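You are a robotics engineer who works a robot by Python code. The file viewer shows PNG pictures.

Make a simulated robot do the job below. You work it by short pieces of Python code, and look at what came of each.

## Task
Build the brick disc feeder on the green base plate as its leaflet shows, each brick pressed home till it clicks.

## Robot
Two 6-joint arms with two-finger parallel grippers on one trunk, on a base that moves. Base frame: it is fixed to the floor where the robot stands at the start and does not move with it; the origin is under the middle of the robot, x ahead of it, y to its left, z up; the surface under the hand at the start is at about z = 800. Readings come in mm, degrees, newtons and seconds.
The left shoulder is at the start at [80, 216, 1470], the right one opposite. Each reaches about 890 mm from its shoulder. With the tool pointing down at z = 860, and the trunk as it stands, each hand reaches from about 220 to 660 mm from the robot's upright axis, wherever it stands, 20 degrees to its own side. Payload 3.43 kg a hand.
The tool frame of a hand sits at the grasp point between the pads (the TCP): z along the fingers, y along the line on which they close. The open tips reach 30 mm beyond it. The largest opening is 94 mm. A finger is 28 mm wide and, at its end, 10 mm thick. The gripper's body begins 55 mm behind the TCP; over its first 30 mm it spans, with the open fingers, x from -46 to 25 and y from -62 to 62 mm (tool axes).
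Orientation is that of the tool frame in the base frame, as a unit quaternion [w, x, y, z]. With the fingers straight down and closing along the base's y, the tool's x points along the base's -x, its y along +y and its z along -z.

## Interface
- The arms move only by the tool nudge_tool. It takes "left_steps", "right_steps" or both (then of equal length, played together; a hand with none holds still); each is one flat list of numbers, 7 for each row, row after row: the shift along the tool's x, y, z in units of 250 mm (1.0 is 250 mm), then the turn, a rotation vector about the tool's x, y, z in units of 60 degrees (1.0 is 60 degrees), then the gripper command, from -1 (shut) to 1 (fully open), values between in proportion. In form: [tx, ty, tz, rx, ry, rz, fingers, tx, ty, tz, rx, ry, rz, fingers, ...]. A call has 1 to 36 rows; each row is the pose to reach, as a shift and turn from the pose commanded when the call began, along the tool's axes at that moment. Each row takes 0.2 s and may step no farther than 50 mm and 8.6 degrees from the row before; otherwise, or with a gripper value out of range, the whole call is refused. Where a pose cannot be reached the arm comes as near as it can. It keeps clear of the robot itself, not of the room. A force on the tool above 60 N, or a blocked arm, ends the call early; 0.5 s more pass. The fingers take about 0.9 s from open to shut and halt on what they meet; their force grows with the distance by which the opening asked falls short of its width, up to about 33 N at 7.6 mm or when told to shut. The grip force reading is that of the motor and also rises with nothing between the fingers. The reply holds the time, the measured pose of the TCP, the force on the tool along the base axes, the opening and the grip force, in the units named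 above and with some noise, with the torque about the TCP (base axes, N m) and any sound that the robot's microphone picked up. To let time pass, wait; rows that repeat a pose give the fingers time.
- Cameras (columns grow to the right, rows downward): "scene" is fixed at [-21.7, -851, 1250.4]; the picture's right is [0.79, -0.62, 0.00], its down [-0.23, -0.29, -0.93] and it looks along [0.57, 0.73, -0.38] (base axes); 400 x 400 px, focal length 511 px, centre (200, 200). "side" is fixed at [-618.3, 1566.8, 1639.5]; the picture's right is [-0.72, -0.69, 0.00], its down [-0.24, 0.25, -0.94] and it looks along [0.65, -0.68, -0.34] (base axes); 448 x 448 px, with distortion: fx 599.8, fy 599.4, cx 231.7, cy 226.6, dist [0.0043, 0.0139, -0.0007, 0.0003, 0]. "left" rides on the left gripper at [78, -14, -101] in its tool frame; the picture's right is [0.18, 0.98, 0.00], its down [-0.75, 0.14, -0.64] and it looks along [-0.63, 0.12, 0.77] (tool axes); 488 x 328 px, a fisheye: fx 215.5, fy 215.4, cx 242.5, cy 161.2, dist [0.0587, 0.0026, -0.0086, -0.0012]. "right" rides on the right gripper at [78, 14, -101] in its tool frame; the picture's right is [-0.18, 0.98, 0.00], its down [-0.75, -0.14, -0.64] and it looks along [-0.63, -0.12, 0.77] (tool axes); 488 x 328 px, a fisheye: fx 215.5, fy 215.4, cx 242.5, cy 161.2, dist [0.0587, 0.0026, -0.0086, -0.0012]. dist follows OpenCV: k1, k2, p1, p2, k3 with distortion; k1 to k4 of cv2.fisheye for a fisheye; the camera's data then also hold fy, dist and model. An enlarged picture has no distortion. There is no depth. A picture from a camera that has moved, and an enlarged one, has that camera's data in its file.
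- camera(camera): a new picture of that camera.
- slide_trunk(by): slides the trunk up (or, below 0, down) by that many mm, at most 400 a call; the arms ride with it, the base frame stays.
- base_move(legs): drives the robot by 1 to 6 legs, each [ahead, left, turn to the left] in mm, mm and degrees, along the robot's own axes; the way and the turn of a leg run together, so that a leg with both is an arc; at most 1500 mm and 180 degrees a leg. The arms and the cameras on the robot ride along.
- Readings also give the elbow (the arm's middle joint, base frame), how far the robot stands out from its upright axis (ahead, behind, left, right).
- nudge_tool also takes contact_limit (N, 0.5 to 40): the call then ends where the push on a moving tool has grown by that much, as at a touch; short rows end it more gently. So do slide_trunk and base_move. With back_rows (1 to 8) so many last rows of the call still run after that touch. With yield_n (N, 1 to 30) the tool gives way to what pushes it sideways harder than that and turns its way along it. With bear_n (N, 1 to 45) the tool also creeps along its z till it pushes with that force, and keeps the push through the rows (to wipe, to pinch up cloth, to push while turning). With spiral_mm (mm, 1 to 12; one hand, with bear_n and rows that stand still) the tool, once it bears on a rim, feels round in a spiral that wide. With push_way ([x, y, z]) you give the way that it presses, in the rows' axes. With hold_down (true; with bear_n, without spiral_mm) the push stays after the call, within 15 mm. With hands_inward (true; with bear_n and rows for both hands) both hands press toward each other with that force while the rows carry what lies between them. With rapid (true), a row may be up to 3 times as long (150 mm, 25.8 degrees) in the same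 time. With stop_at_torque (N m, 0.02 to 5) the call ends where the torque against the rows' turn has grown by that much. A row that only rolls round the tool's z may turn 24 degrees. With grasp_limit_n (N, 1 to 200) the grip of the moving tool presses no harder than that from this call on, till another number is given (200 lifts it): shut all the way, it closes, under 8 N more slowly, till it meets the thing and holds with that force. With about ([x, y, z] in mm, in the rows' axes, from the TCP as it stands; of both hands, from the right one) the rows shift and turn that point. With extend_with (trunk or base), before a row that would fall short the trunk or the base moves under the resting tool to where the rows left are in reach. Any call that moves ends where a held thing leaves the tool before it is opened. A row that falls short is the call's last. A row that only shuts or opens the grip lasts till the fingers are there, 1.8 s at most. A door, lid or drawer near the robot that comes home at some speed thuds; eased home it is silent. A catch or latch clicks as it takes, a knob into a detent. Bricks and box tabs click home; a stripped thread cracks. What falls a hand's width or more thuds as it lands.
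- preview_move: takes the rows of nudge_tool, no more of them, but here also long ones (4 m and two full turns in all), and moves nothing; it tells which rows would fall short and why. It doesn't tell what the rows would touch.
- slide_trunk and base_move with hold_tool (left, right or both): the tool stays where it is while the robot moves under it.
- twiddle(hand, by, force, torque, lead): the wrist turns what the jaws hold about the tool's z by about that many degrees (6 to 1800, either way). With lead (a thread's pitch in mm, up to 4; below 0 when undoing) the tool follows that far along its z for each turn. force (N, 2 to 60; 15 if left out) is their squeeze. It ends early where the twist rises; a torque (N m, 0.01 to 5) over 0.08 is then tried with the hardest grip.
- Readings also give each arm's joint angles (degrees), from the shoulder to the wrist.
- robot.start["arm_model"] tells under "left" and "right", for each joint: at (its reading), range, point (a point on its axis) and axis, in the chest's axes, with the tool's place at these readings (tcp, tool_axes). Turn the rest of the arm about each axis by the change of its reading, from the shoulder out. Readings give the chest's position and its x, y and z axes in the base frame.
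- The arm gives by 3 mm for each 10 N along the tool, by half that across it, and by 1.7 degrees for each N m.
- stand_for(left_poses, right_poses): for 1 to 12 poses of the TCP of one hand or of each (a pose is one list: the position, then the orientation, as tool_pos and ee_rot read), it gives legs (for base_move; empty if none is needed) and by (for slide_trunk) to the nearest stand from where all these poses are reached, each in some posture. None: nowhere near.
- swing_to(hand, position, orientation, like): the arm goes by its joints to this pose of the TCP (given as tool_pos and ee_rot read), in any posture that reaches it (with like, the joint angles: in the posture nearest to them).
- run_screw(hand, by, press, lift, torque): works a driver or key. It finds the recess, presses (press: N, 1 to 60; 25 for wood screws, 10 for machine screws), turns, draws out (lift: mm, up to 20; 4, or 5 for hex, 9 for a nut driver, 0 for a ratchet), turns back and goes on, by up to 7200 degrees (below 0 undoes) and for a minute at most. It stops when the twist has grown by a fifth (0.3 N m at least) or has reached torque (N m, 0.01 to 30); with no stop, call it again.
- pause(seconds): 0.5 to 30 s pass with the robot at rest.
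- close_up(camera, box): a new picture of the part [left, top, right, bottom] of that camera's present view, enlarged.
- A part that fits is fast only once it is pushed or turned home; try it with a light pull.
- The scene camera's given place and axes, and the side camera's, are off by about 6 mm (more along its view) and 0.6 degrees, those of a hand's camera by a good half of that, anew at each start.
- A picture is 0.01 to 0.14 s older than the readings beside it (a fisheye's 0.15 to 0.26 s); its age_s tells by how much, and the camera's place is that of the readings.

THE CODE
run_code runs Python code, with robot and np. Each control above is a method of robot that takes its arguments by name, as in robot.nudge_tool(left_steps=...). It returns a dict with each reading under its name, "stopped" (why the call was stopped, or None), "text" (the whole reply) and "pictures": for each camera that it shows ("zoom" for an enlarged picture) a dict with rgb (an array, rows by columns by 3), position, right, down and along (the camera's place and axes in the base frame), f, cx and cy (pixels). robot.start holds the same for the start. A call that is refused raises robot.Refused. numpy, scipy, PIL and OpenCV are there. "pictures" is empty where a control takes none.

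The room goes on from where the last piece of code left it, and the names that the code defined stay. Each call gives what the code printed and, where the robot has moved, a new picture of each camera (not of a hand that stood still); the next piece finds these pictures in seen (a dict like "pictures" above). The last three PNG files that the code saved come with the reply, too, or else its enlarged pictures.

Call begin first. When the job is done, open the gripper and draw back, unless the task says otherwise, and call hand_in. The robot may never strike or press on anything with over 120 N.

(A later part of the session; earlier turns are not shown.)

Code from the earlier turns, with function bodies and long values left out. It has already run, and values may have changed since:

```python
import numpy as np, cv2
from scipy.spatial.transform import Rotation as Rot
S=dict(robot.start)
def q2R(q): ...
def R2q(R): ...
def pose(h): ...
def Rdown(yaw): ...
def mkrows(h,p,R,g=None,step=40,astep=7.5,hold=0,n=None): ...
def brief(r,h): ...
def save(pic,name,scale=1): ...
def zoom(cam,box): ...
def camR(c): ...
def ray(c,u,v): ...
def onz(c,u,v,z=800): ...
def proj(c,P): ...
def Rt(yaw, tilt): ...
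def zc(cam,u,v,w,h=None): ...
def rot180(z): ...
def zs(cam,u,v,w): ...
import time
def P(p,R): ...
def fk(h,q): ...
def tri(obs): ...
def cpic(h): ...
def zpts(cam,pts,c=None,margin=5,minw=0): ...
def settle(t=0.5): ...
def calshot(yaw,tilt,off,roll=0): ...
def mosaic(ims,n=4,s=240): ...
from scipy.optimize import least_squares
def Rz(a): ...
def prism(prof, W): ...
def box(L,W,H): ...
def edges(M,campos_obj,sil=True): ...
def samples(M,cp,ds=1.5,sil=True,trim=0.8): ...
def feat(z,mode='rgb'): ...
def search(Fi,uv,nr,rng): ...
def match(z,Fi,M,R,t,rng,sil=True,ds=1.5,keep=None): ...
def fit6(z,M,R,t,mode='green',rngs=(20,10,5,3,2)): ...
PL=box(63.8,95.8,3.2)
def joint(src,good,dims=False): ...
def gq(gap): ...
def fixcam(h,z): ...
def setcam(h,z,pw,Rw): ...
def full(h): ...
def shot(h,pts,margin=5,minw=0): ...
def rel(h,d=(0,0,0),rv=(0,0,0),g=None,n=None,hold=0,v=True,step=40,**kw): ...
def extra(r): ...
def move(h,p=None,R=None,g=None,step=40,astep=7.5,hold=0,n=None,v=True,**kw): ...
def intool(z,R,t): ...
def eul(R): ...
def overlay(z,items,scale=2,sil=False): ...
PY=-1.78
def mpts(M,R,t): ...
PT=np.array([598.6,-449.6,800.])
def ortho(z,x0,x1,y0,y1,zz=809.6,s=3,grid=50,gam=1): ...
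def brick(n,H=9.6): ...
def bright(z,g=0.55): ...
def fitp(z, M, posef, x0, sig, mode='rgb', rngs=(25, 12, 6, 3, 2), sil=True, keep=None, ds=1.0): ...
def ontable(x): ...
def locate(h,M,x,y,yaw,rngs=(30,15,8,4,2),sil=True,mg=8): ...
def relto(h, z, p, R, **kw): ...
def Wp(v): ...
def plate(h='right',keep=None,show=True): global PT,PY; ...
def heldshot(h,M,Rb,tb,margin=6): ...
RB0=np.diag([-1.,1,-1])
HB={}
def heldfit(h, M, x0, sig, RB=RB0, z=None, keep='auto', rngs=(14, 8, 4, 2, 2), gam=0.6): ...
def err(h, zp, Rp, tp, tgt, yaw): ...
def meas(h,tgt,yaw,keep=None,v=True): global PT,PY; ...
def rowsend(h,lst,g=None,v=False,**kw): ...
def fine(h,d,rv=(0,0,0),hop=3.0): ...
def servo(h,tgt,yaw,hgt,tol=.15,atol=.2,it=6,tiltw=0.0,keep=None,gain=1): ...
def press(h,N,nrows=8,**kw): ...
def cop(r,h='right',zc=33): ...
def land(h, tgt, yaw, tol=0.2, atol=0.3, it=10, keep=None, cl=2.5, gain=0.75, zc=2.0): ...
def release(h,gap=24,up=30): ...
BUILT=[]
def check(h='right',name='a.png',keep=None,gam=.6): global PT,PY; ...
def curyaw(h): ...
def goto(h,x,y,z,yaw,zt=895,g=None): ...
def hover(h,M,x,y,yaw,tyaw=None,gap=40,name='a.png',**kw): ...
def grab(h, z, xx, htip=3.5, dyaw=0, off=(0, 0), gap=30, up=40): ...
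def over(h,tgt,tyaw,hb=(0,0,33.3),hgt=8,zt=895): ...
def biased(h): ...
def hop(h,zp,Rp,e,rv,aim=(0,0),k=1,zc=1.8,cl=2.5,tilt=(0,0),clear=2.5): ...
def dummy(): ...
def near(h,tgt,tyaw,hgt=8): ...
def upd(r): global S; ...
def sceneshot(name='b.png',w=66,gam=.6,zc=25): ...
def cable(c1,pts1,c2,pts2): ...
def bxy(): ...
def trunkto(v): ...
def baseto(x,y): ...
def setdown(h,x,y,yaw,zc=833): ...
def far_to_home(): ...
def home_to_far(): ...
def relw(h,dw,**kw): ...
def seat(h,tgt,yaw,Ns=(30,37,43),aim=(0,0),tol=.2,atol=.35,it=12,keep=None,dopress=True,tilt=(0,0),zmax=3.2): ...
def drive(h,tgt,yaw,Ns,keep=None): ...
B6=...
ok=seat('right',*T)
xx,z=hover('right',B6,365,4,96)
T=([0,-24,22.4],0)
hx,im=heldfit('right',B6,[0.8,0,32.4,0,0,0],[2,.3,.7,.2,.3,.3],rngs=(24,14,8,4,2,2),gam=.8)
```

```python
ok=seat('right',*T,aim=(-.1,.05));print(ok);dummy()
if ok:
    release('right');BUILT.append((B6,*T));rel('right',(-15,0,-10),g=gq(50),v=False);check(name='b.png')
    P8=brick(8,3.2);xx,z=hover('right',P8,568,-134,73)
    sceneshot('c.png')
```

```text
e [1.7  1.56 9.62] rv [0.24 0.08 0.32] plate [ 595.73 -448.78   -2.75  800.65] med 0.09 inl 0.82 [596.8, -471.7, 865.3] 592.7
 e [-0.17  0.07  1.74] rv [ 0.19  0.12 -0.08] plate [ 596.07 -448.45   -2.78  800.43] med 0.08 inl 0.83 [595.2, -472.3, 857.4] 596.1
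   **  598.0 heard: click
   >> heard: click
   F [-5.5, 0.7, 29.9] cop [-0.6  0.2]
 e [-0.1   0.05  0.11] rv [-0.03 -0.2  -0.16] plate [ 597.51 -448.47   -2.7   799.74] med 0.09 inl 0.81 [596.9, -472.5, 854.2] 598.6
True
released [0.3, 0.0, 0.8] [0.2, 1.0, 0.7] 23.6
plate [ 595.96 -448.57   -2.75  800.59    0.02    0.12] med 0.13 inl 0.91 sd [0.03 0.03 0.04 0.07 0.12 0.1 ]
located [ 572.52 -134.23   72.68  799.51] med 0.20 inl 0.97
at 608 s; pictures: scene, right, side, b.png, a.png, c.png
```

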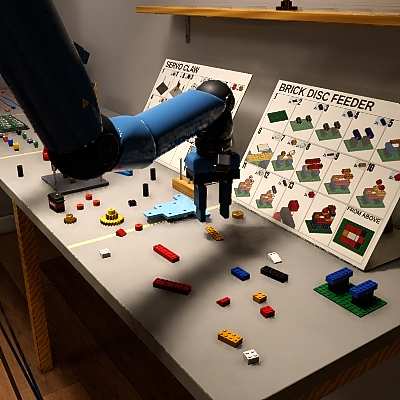

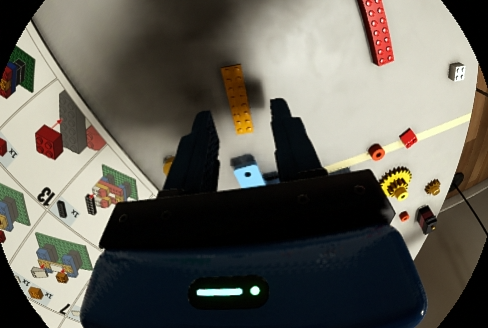

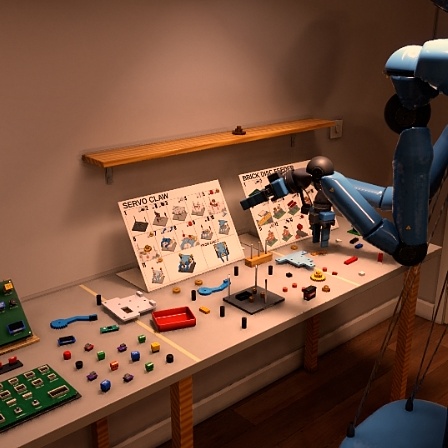

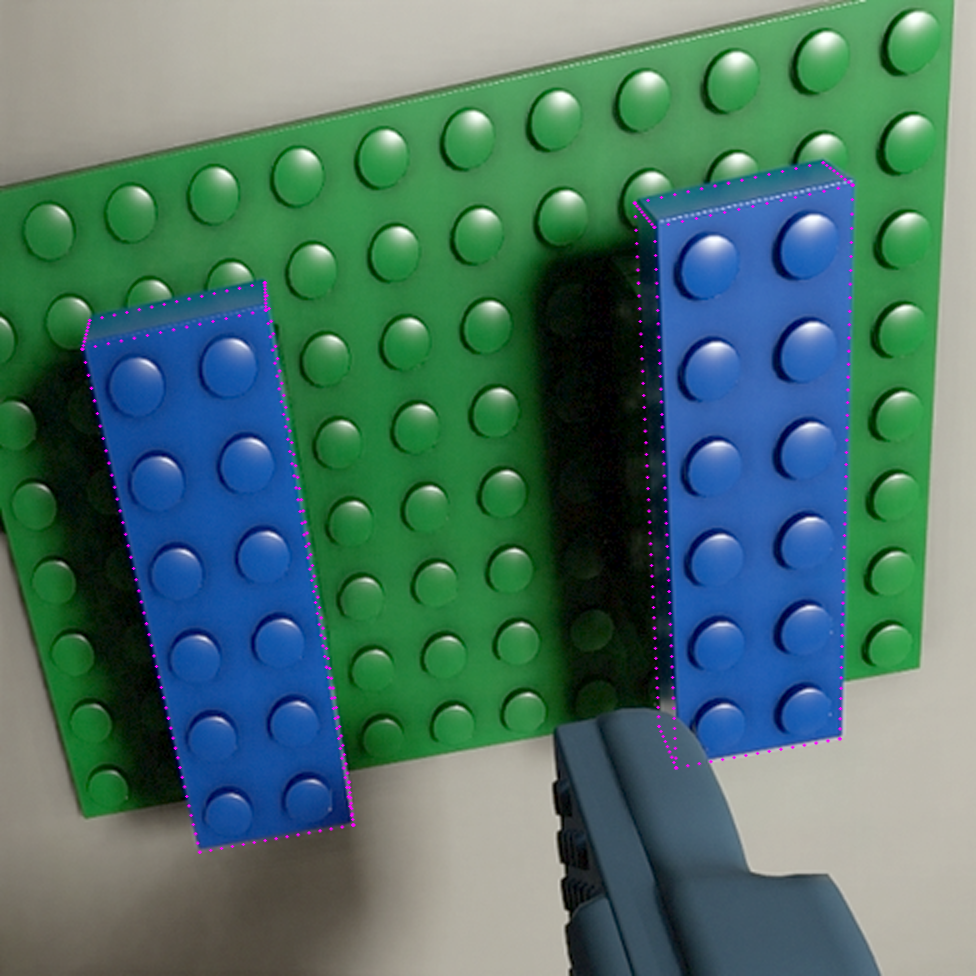

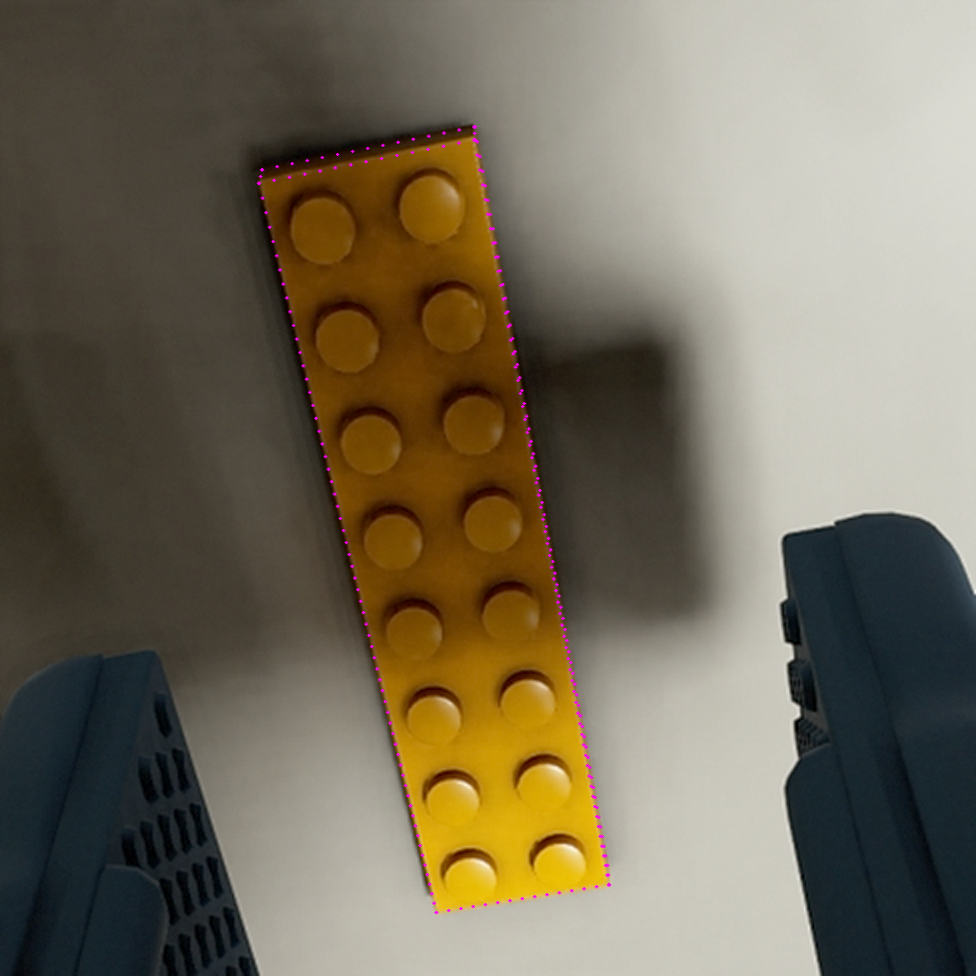

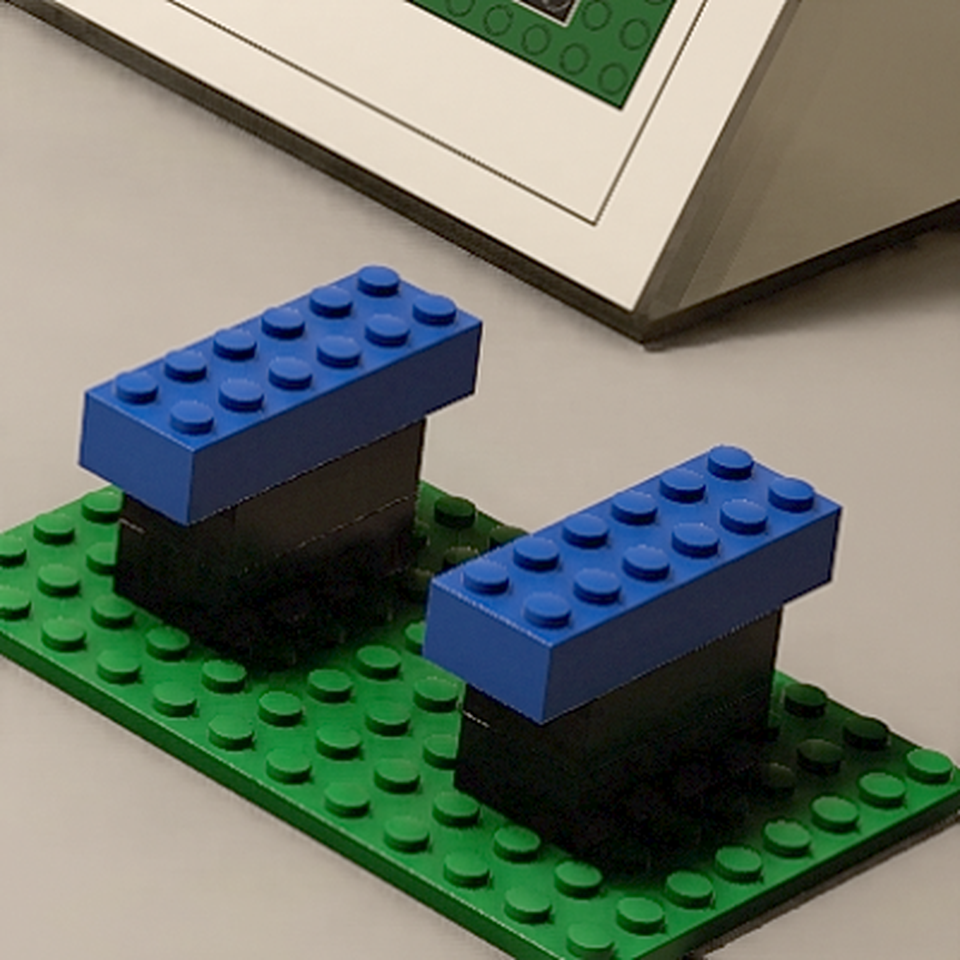

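```python
grab('right',z,xx,htip=0,off=(-0.6,0))
T=([0,0,32.0],-90)
goto('right',560,-300,900,0,zt=900)
over('right',T[0],-90,hb=(0,0,30.2),hgt=12,zt=900)
hx,im=heldfit('right',P8,[0,0,30.2,0,0,0],[2,.3,.4,.5,.5,.3],rngs=(24,14,8,4,2,2),gam=.9);save(im,'a.png');biased('right')
zp,Rp,tp,e,rv=meas('right',*T);save(overlay(bright(zp,.7),[(PL,Rp,tp,(255,0,255))]),'b.png')
```

```text
touch [572.7, -134.6, 829.3] True
grip 14.9 33.5 [-0.5, 0.1, 0.3]
lifted 14.9 [0.3, 0.5, -1.1]
held [ 0.91 -0.08 29.98  0.62  0.25  0.05] med 0.42 inl 0.69 sd [0.09 0.06 0.24 0.37 0.44 0.13]
 e [-0.74  0.26 11.13] rv [0.14 0.93 0.09] plate [ 595.83 -448.54   -2.96  800.42] med 0.28 inl 0.82 [595.7, -448.9, 873.8] 621.8
at 622 s; pictures: scene, right, side, a.png, b.png
```

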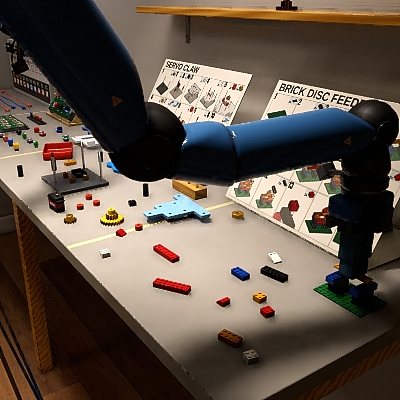

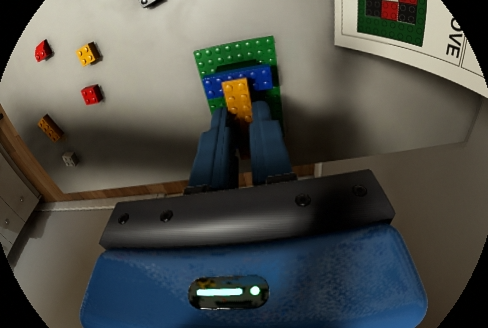

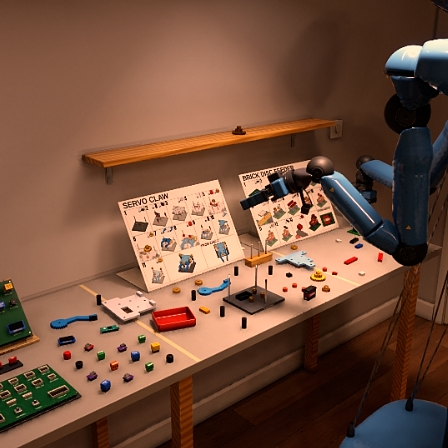

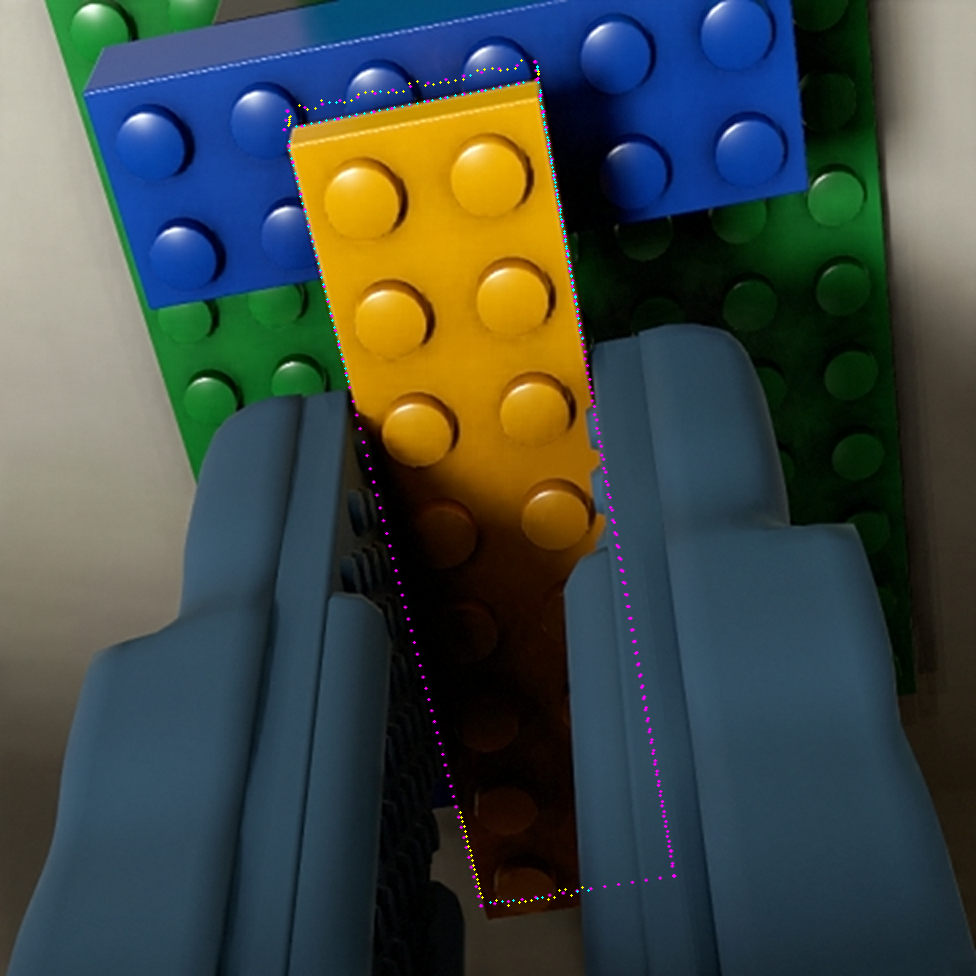

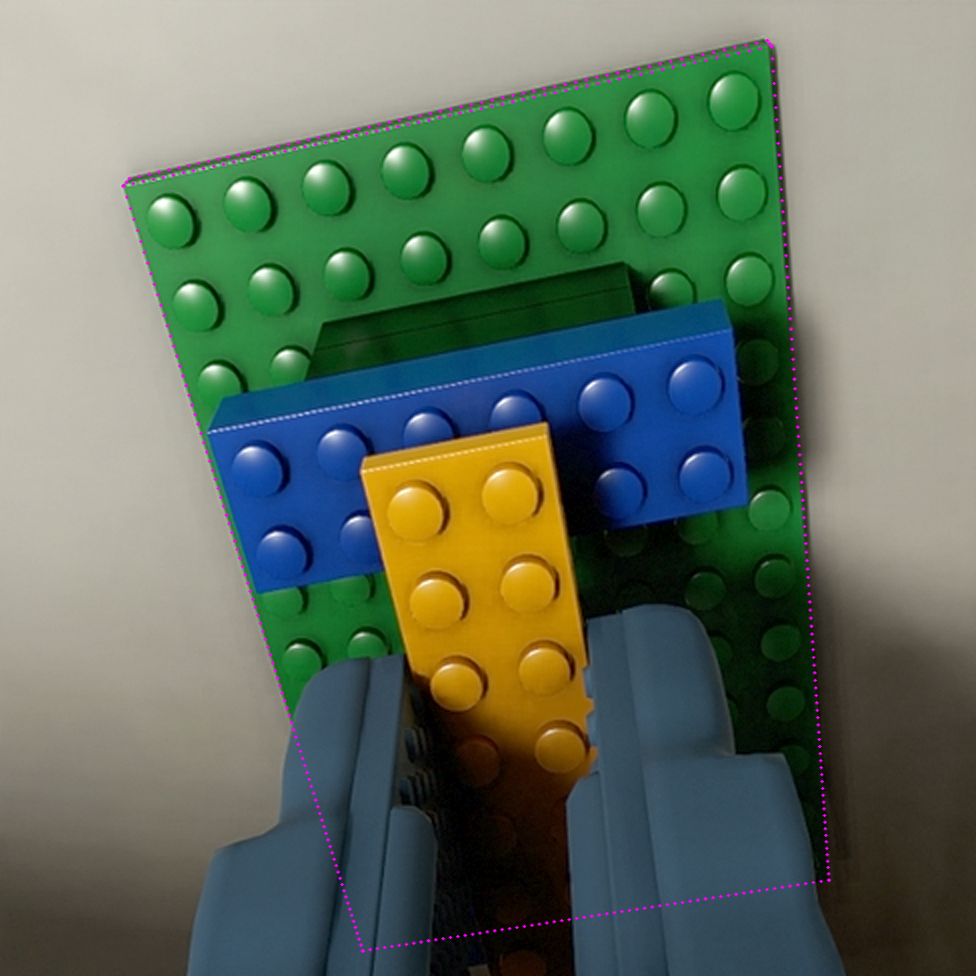

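```python
def halfsp(M,R,t,grow=0):
    N=M['N']@R.T;d=np.array([N[k]@(R@M['V'][f[0]]+t) for k,f in enumerate(M['F'])])+grow;return N,d
def blocked(Pw,cam,hs,s0=0.004):
    out=np.zeros(len(Pw),bool);D=cam-Pw
    for N,d in hs:
        a=D@N.T;b=d-Pw@N.T
        with np.errstate(divide='ignore',invalid='ignore'): s=b/a
        lo=np.where(a<0,s,-np.inf).max(1);hi=np.where(a>0,s,np.inf).min(1)
        out|=np.maximum(lo,s0)<np.minimum(hi,1)
    return out
def handsp(h,z,held=True,grow=1.0):
    g=S[h+'_finger_gap']/2;out=[]
    def bx(x0,x1,y0,y1,z0,z1):
        out.append(halfsp(box(x1-x0,y1-y0,z1-z0),z['tR'],z['tp']+z['tR']@[(x0+x1)/2,(y0+y1)/2,z0],grow))
    for s in(1,-1):
        bx(-14,14,*sorted([s*g,s*(g+10.5)]),0,30);bx(-15,15,*sorted([s*(g-1),s*(g+16)]),-60,10)
    bx(-46,26,-65,65,-100,-53)
    if held and h in HB and S[h+'_grasp_force']>8:
        b=HB[h];out.append(halfsp(b['M'],z['tR']@b['R'],z['tp']+z['tR']@b['t'],grow))
    return out
def locfit(h,z,x0,rngs=(12,6,3,2,2),wb=1.0):
    pf=lambda x:(Rot.from_rotvec(np.radians([x[4],x[5],0])).as_matrix()@Rz(x[2]),np.array([x[0],x[1],x[3]]))
    Fg=feat(z,'green');Fr=feat(bright(z,.7));x=np.array(x0,float);x0=x.copy();sig=np.array([5,5,3,2,.2,.2]);cam=np.array(z['position'])
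    hand=handsp(h,z);parts=[(PL,[0,0,0],0)]+BUILT
    for rng in rngs:
        R,t=pf(x);hs=[halfsp(M,R@Rz(y),t+R@np.array(o,float),0.05 if k else -0.05) for k,(M,o,y) in enumerate(parts)]
        PP=[];Q=[];NR=[];W=[]
        for k,(M,o,y) in enumerate(parts):
            if k and rng>8: continue
            Rk=R@Rz(y);tk=t+R@np.array(o,float)
            kp=lambda Ps,Ds:~blocked(Ps@Rk.T+tk,cam,hand+hs[:k]+hs[k+1:])
            cp=Rk.T@(cam-tk);Ps,Ds=samples(M,cp,1.2,k==0)
            if not kp(Ps,Ds).any(): continue
            try: Ps,q,nr,st=match(z,Fg if k==0 else Fr,M,Rk,tk,rng,k==0,1.2,kp)
            except Exception: continue
            if not len(st): continue
            w=np.minimum(st/np.percentile(st,60),1) if k==0 else wb*np.clip((st-8)/30,0,1)
            PP.append(Ps@Rz(y).T+o);Q.append(q);NR.append(nr);W.append(w)
        PP,Q,NR,W=map(np.concatenate,(PP,Q,NR,W));sc_=max(.4,rng/6)
        def f(y):
            R,t=pf(y);r=((proj(z,PP@R.T+t)-Q)*NR).sum(1)/sc_
            return np.r_[W*np.sign(r)*np.sqrt(np.log1p(r*r))*0.5,(y-x0)/sig]
        s=least_squares(f,x,x_scale=np.minimum(sig,1));x=s.x
    R,t=pf(x);r=((proj(z,PP@R.T+t)-Q)*NR).sum(1);m=W>.5
    return x,R,t,dict(med=np.median(abs(r[m])),inl=(abs(r[m])<1).mean(),r=r[m],q=Q[m],Ps=PP[m],sd=np.sqrt(np.diag(np.linalg.inv(s.jac.T@s.jac))))
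def plate(h='right',keep=None,show=True):
    pts=np.vstack([mpts(PL,Rz(PY),PT)]+[mpts(M,Rz(PY+y),Wp(t)) for M,t,y in BUILT])
    z=shot(h,pts,margin=3)
    x,R,t,inf=locfit(h,z,[PT[0],PT[1],PY,800,0,0])
    if show: print('plate',x.round(2),'med %.2f inl %.2f'%(inf['med'],inf['inl']),'sd',inf['sd'].round(2))
    global LAST;LAST=(z,R,t,x,inf)
    return z,R,t,x,inf
def showloc(name='b.png',gam=.7):
    z,R,t,x,inf=LAST;im=overlay(bright(z,gam),[])
    for q,r in zip(proj(z,inf['Ps']@R.T+t),inf['r']): cv2.circle(im,(int(q[0]*32-8),int(q[1]*32-8)),18,(255,0,255) if abs(r)<1 else (0,255,255),-1,cv2.LINE_AA,4)
    save(im,name)
hx,im=heldfit('right',P8,[-0.4,0,30.1,0,0,0],[2,.3,.4,.5,.5,.3],rngs=(6,4,2,2),gam=.9);save(im,'a.png');biased('right')
t0=time.time();zp,Rp,tp,e,rv=meas('right',*T);showloc();print(time.time()-t0,LAST[3],LAST[4]['sd'])
```

```text
held [-0.2  -0.07 29.85  0.58 -0.    0.03] med 0.38 inl 0.83 sd [0.07 0.06 0.23 0.37 0.41 0.12]
 e [-0.69 -1.29 11.19] rv [0.52 0.92 0.06] plate [ 595.82 -448.57   -2.91  800.47] med 0.19 inl 0.99 [595.7, -448.9, 873.8] 621.8
6.938056707382202 [ 595.81726983 -448.57413568   -2.90712535  800.47370386   -0.61653575   -0.01786477] [0.02915353 0.03225335 0.04473332 0.1154883  0.06737783 0.06393468]
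at 622 s; pictures: a.png, b.png
```

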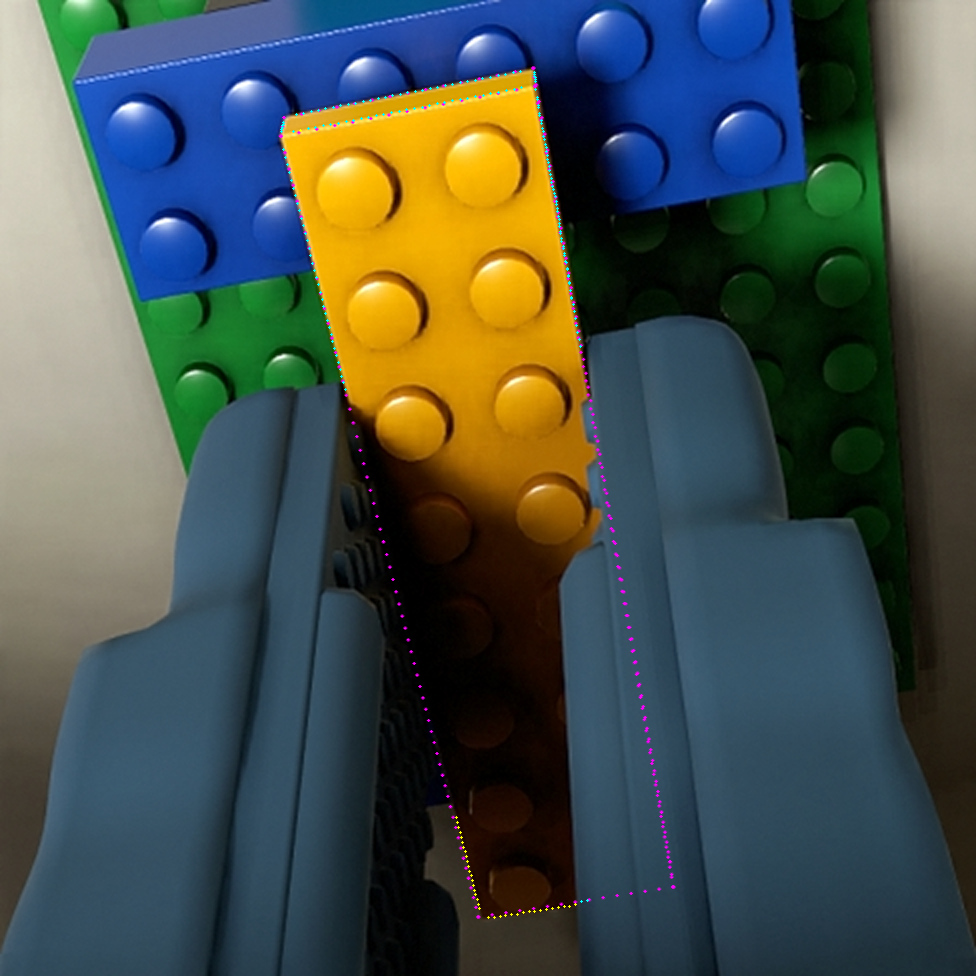

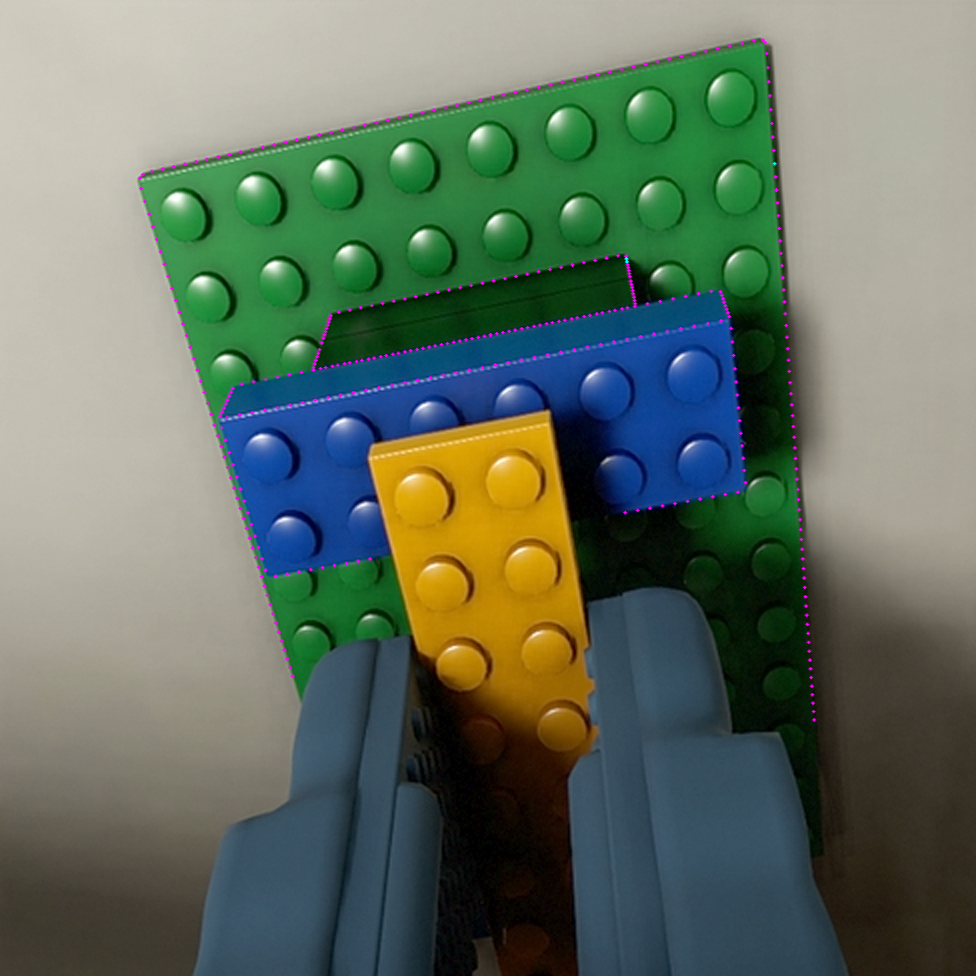

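```python
import inspect
def locfit(h,z,x0,rngs=(12,5,2.5,2),wb=1.0):
    pf=lambda x:(Rot.from_rotvec(np.radians([x[4],x[5],0])).as_matrix()@Rz(x[2]),np.array([x[0],x[1],x[3]]))
    Fg=feat(z,'green');Fr=feat(bright(z,.7));x=np.array(x0,float);x0=x.copy();sig=np.array([5,5,3,2,.035,.035]);cam=np.array(z['position'])
    hand=handsp(h,z);parts=[(PL,[0,0,0],0)]+BUILT
    for rng in rngs:
        R,t=pf(x);hs=[halfsp(M,R@Rz(y),t+R@np.array(o,float),0.05 if k else -0.05) for k,(M,o,y) in enumerate(parts)]
        PP=[];Q=[];NR=[];W=[]
        for k,(M,o,y) in enumerate(parts):
            if k and rng>8: continue
            Rk=R@Rz(y);tk=t+R@np.array(o,float)
            cp=Rk.T@(cam-tk);Ps,Ds=samples(M,cp,1.2,k==0)
            vis=~blocked(Ps@Rk.T+tk,cam,hand+hs[:k]+hs[k+1:])
            if not vis.any(): continue
            try: Ps,q,nr,st=match(z,Fg if k==0 else Fr,M,Rk,tk,rng,k==0,1.2,lambda a,b:vis)
            except Exception: continue
            if not len(st): continue
            w=np.minimum(st/np.percentile(st,60),1) if k==0 else wb*np.clip((st-8)/30,0,1)
            PP.append(Ps@Rz(y).T+o);Q.append(q);NR.append(nr);W.append(w)
        PP,Q,NR,W=map(np.concatenate,(PP,Q,NR,W));sc_=max(.4,rng/6)
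        def f(y):
            R,t=pf(y);r=((proj(z,PP@R.T+t)-Q)*NR).sum(1)/sc_
            return np.r_[W*np.sign(r)*np.sqrt(np.log1p(r*r))*0.5,(y-x0)/sig]
        s=least_squares(f,x,x_scale=np.minimum(sig,1),max_nfev=25);x=s.x
    R,t=pf(x);r=((proj(z,PP@R.T+t)-Q)*NR).sum(1);m=W>.5
    return x,R,t,dict(med=np.median(abs(r[m])),inl=(abs(r[m])<1).mean(),r=r[m],q=Q[m],Ps=PP[m],sd=np.sqrt(np.diag(np.linalg.inv(s.jac.T@s.jac))))
zp,Rp,tp,e,rv=meas('right',*T);print(LAST[3])
ok=seat('right',*T,Ns=(20,28,35),it=8);print(ok)
save(bright(heldshot('right',P8,RB0,HB['right']['t']),.8),'a.png',2)
```

```text
e [-0.73 -1.05 11.53] rv [-0.05  0.88  0.03] plate [ 595.84 -448.38   -2.89  800.14] med 0.38 inl 0.79 [595.7, -448.9, 873.8] 621.8
[ 595.84157687 -448.3781645    -2.88538645  800.14390082   -0.04451196   -0.00886861]
 e [-0.72 -1.06 11.46] rv [-0.05  0.88  0.04] plate [ 595.84 -448.37   -2.89  800.21] med 0.38 inl 0.78 [595.7, -448.9, 873.8] 621.8
 e [0.66 0.21 1.72] rv [0.05 0.92 0.03] plate [ 596.08 -447.85   -2.9   799.74] med 0.25 inl 0.90 [596.9, -446.9, 863.6] 625.2
 e [-0.13 -0.1   1.28] rv [-0.24  0.49 -0.08] plate [ 595.01 -448.19   -2.89  800.77] med 0.28 inl 0.87 [596.0, -447.8, 864.1] 628.4
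   F [-3.2, -1.1, 19.3] cop [0.3 6. ]
 e [-0.13 -0.08  1.04] rv [-0.41  0.04 -0.07] plate [ 595.65 -448.34   -2.85  800.72] med 0.28 inl 0.80 [595.9, -447.8, 863.8] 630.6
   **  632.4 heard: click
   >> heard: click
   F [-5.2, -0.8, 27.5] cop [1.1 1.3]
 e [-0.05 -0.14 -0.46] rv [-0.53 -0.   -0.07] plate [ 595.61 -448.25   -2.85  800.15] med 0.25 inl 0.87 [596.2, -448.1, 861.7] 633.0
True
at 633 s; pictures: scene, right, left, side, a.png
```

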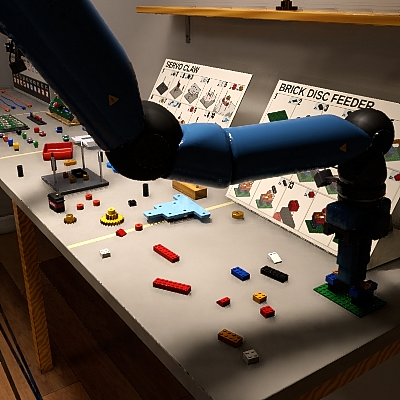

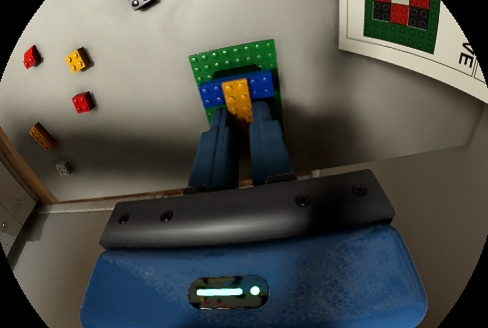

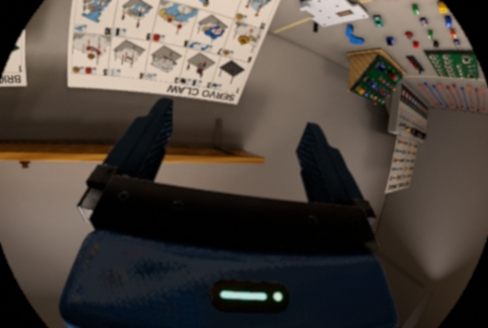

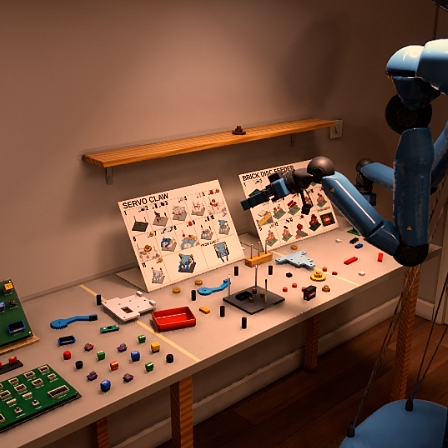

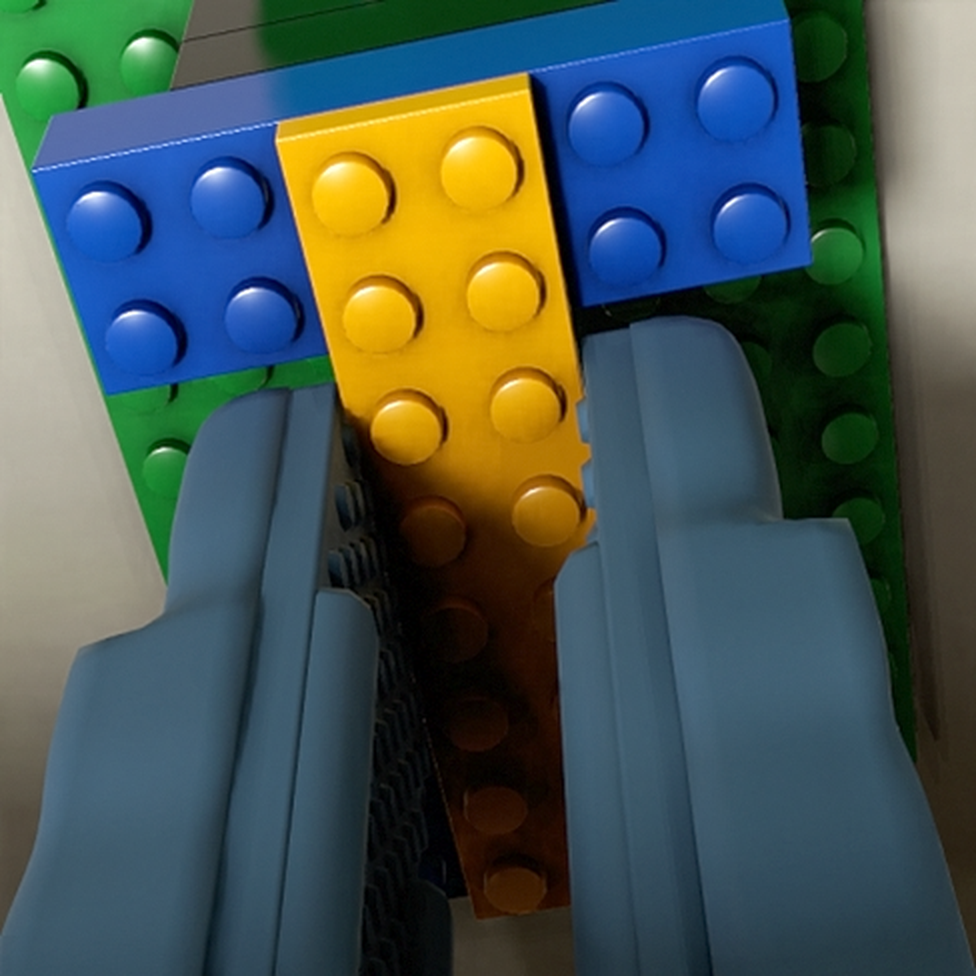

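```python
r=press('right',34,6);print(cop(r));settle();meas('right',*T)
release('right');BUILT.append((P8,*T));rel('right',(-15,0,-10),g=gq(50),v=False);check(name='a.png')
goto('right',540,-280,900,0,zt=900);sceneshot('b.png')
```

```text
right t 634.4 pos [595.0, -446.6, 857.9] F [-4.9, 0.1, 30.9] T [0.03, 0.14, 0.01] gap 15.6 gf 32.9 stop None
[0.7 0.9]
 e [ 0.04 -0.11 -4.33] rv [-0.63 -0.07 -0.06] plate [ 595.06 -447.41   -2.89  800.49] med 0.27 inl 0.91 [595.0, -446.6, 857.9] 634.9
released [0.7, 0.0, 0.7] [0.5, 0.2, 0.5] 23.6
plate [ 594.44 -448.42   -2.71  800.43   -0.09   -0.06] med 0.26 inl 0.95 sd [0.02 0.03 0.03 0.07 0.03 0.03]
at 644 s; pictures: scene, right, left, side, a.png, b.png
```

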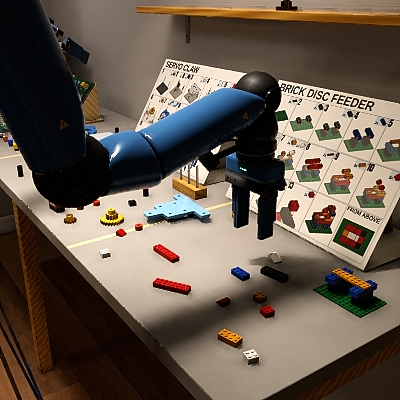

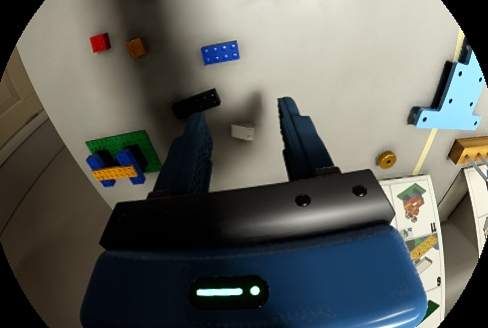

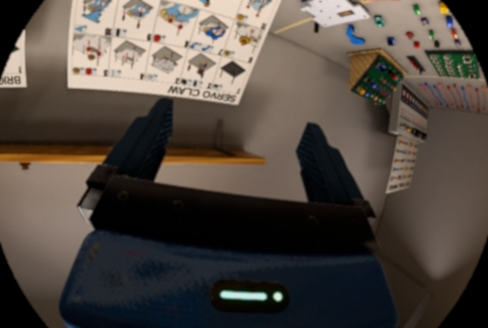

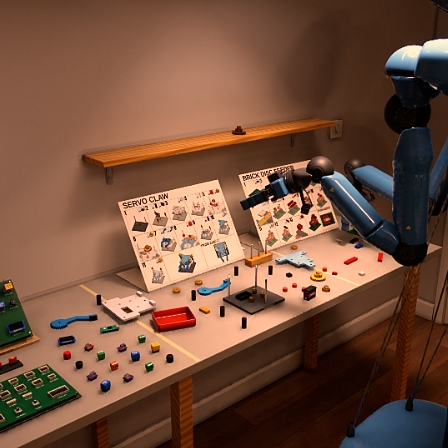

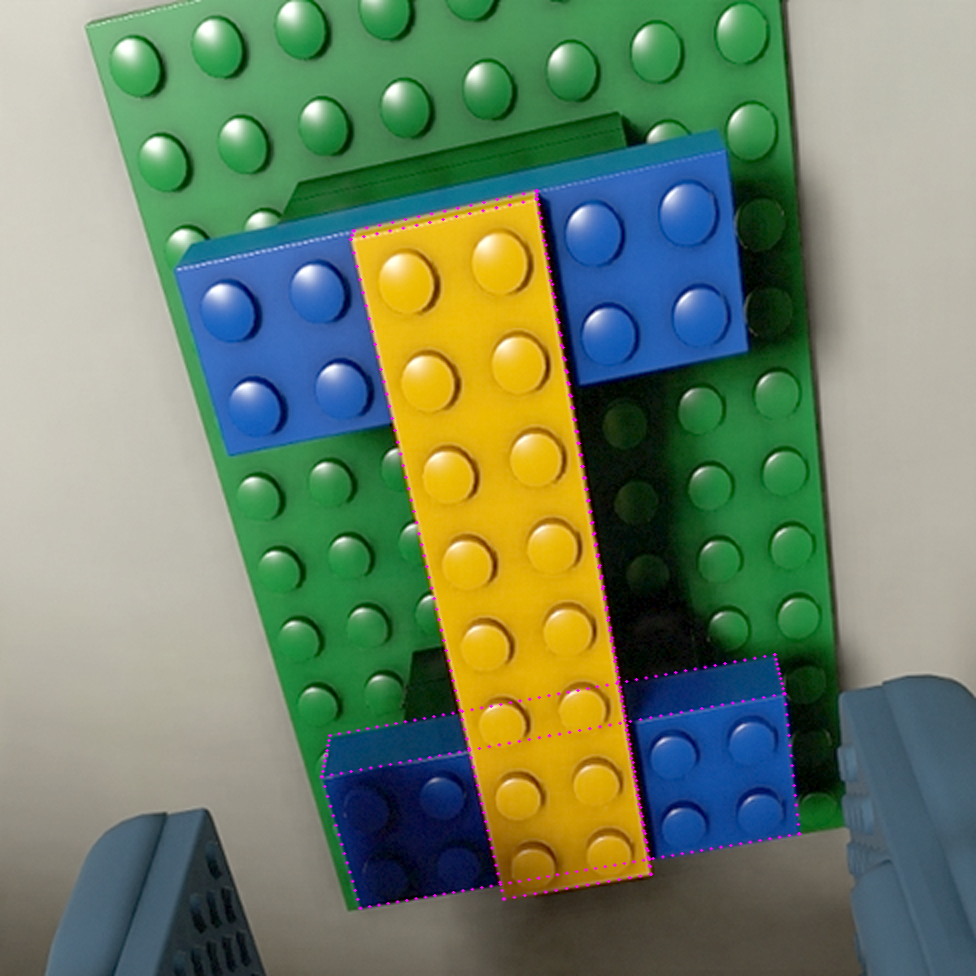

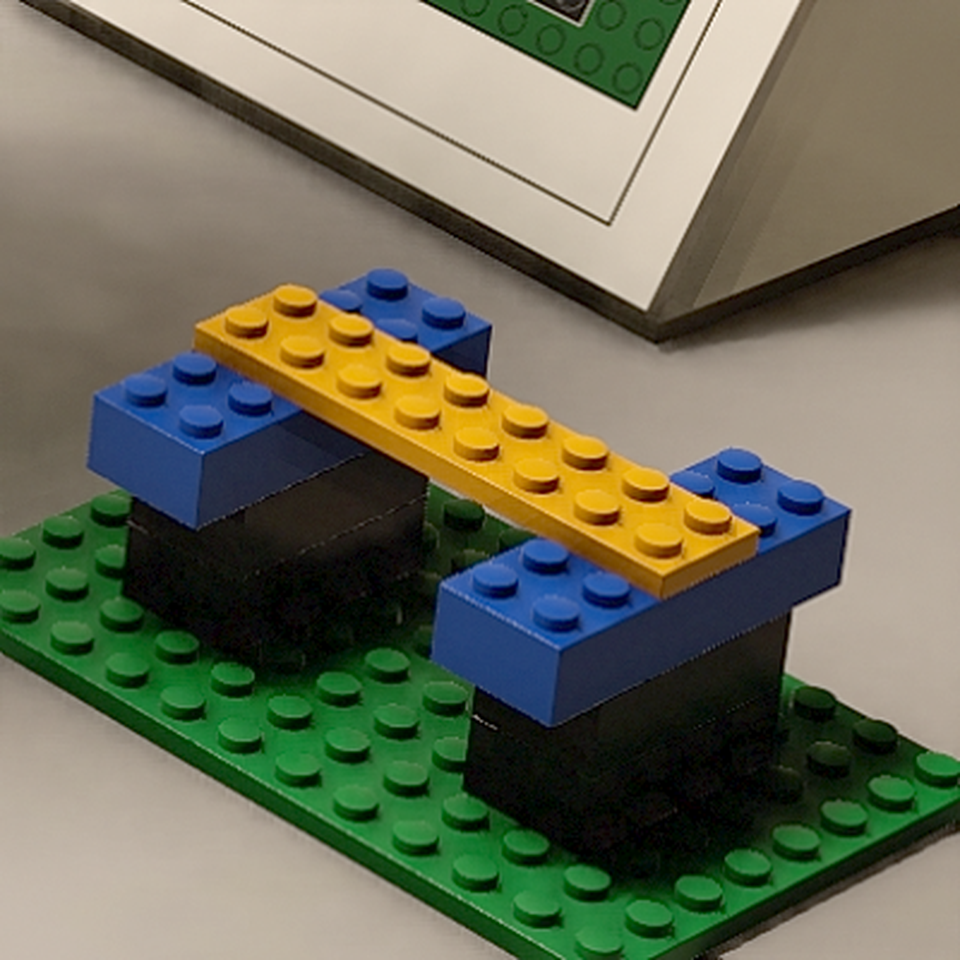

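```python
move('right',[520,-290,905],Rt(0,25),v=False)
move('right',bxy()+[400,-240,1005],Rt(0,34),v=False)
baseto(50,245);baseto(130,245)
move('right',[680,20,1010],Rt(0,20),g=gq(94));settle(.8)
cA=fixcam('right',zoom('right',[150,0,340,190]));save(cA,'a.png',2)
move('right',[660,-70,1010],Rt(25,25));settle(.8)
cB=fixcam('right',zoom('right',[150,0,340,190]));save(cB,'b.png',2)
move('right',[660,120,1010],Rt(-25,25));settle(.8)
cC=fixcam('right',zoom('right',[150,0,340,190]));save(cC,'c.png',2)
```

```text
base [53.1, 242.9, -0.4] 
base [130.0, 242.9, -0.2] 
right t 654.0 pos [678.4, 22.5, 1010.0] F [0.1, -0.9, 0.3] T [0.0, -0.04, 0.0] gap 93.8 gf 0.1 stop None
right t 656.1 pos [659.7, -71.7, 1008.4] F [0.0, 0.0, 0.6] T [-0.04, -0.04, -0.02] gap 93.8 gf 0.2 stop None
right t 659.4 pos [658.9, 120.8, 1010.3] F [-0.1, 0.9, -0.5] T [0.02, 0.0, -0.04] gap 93.8 gf 0.0 stop None
at 660 s; pictures: scene, right, left, side, a.png, b.png, c.png
```

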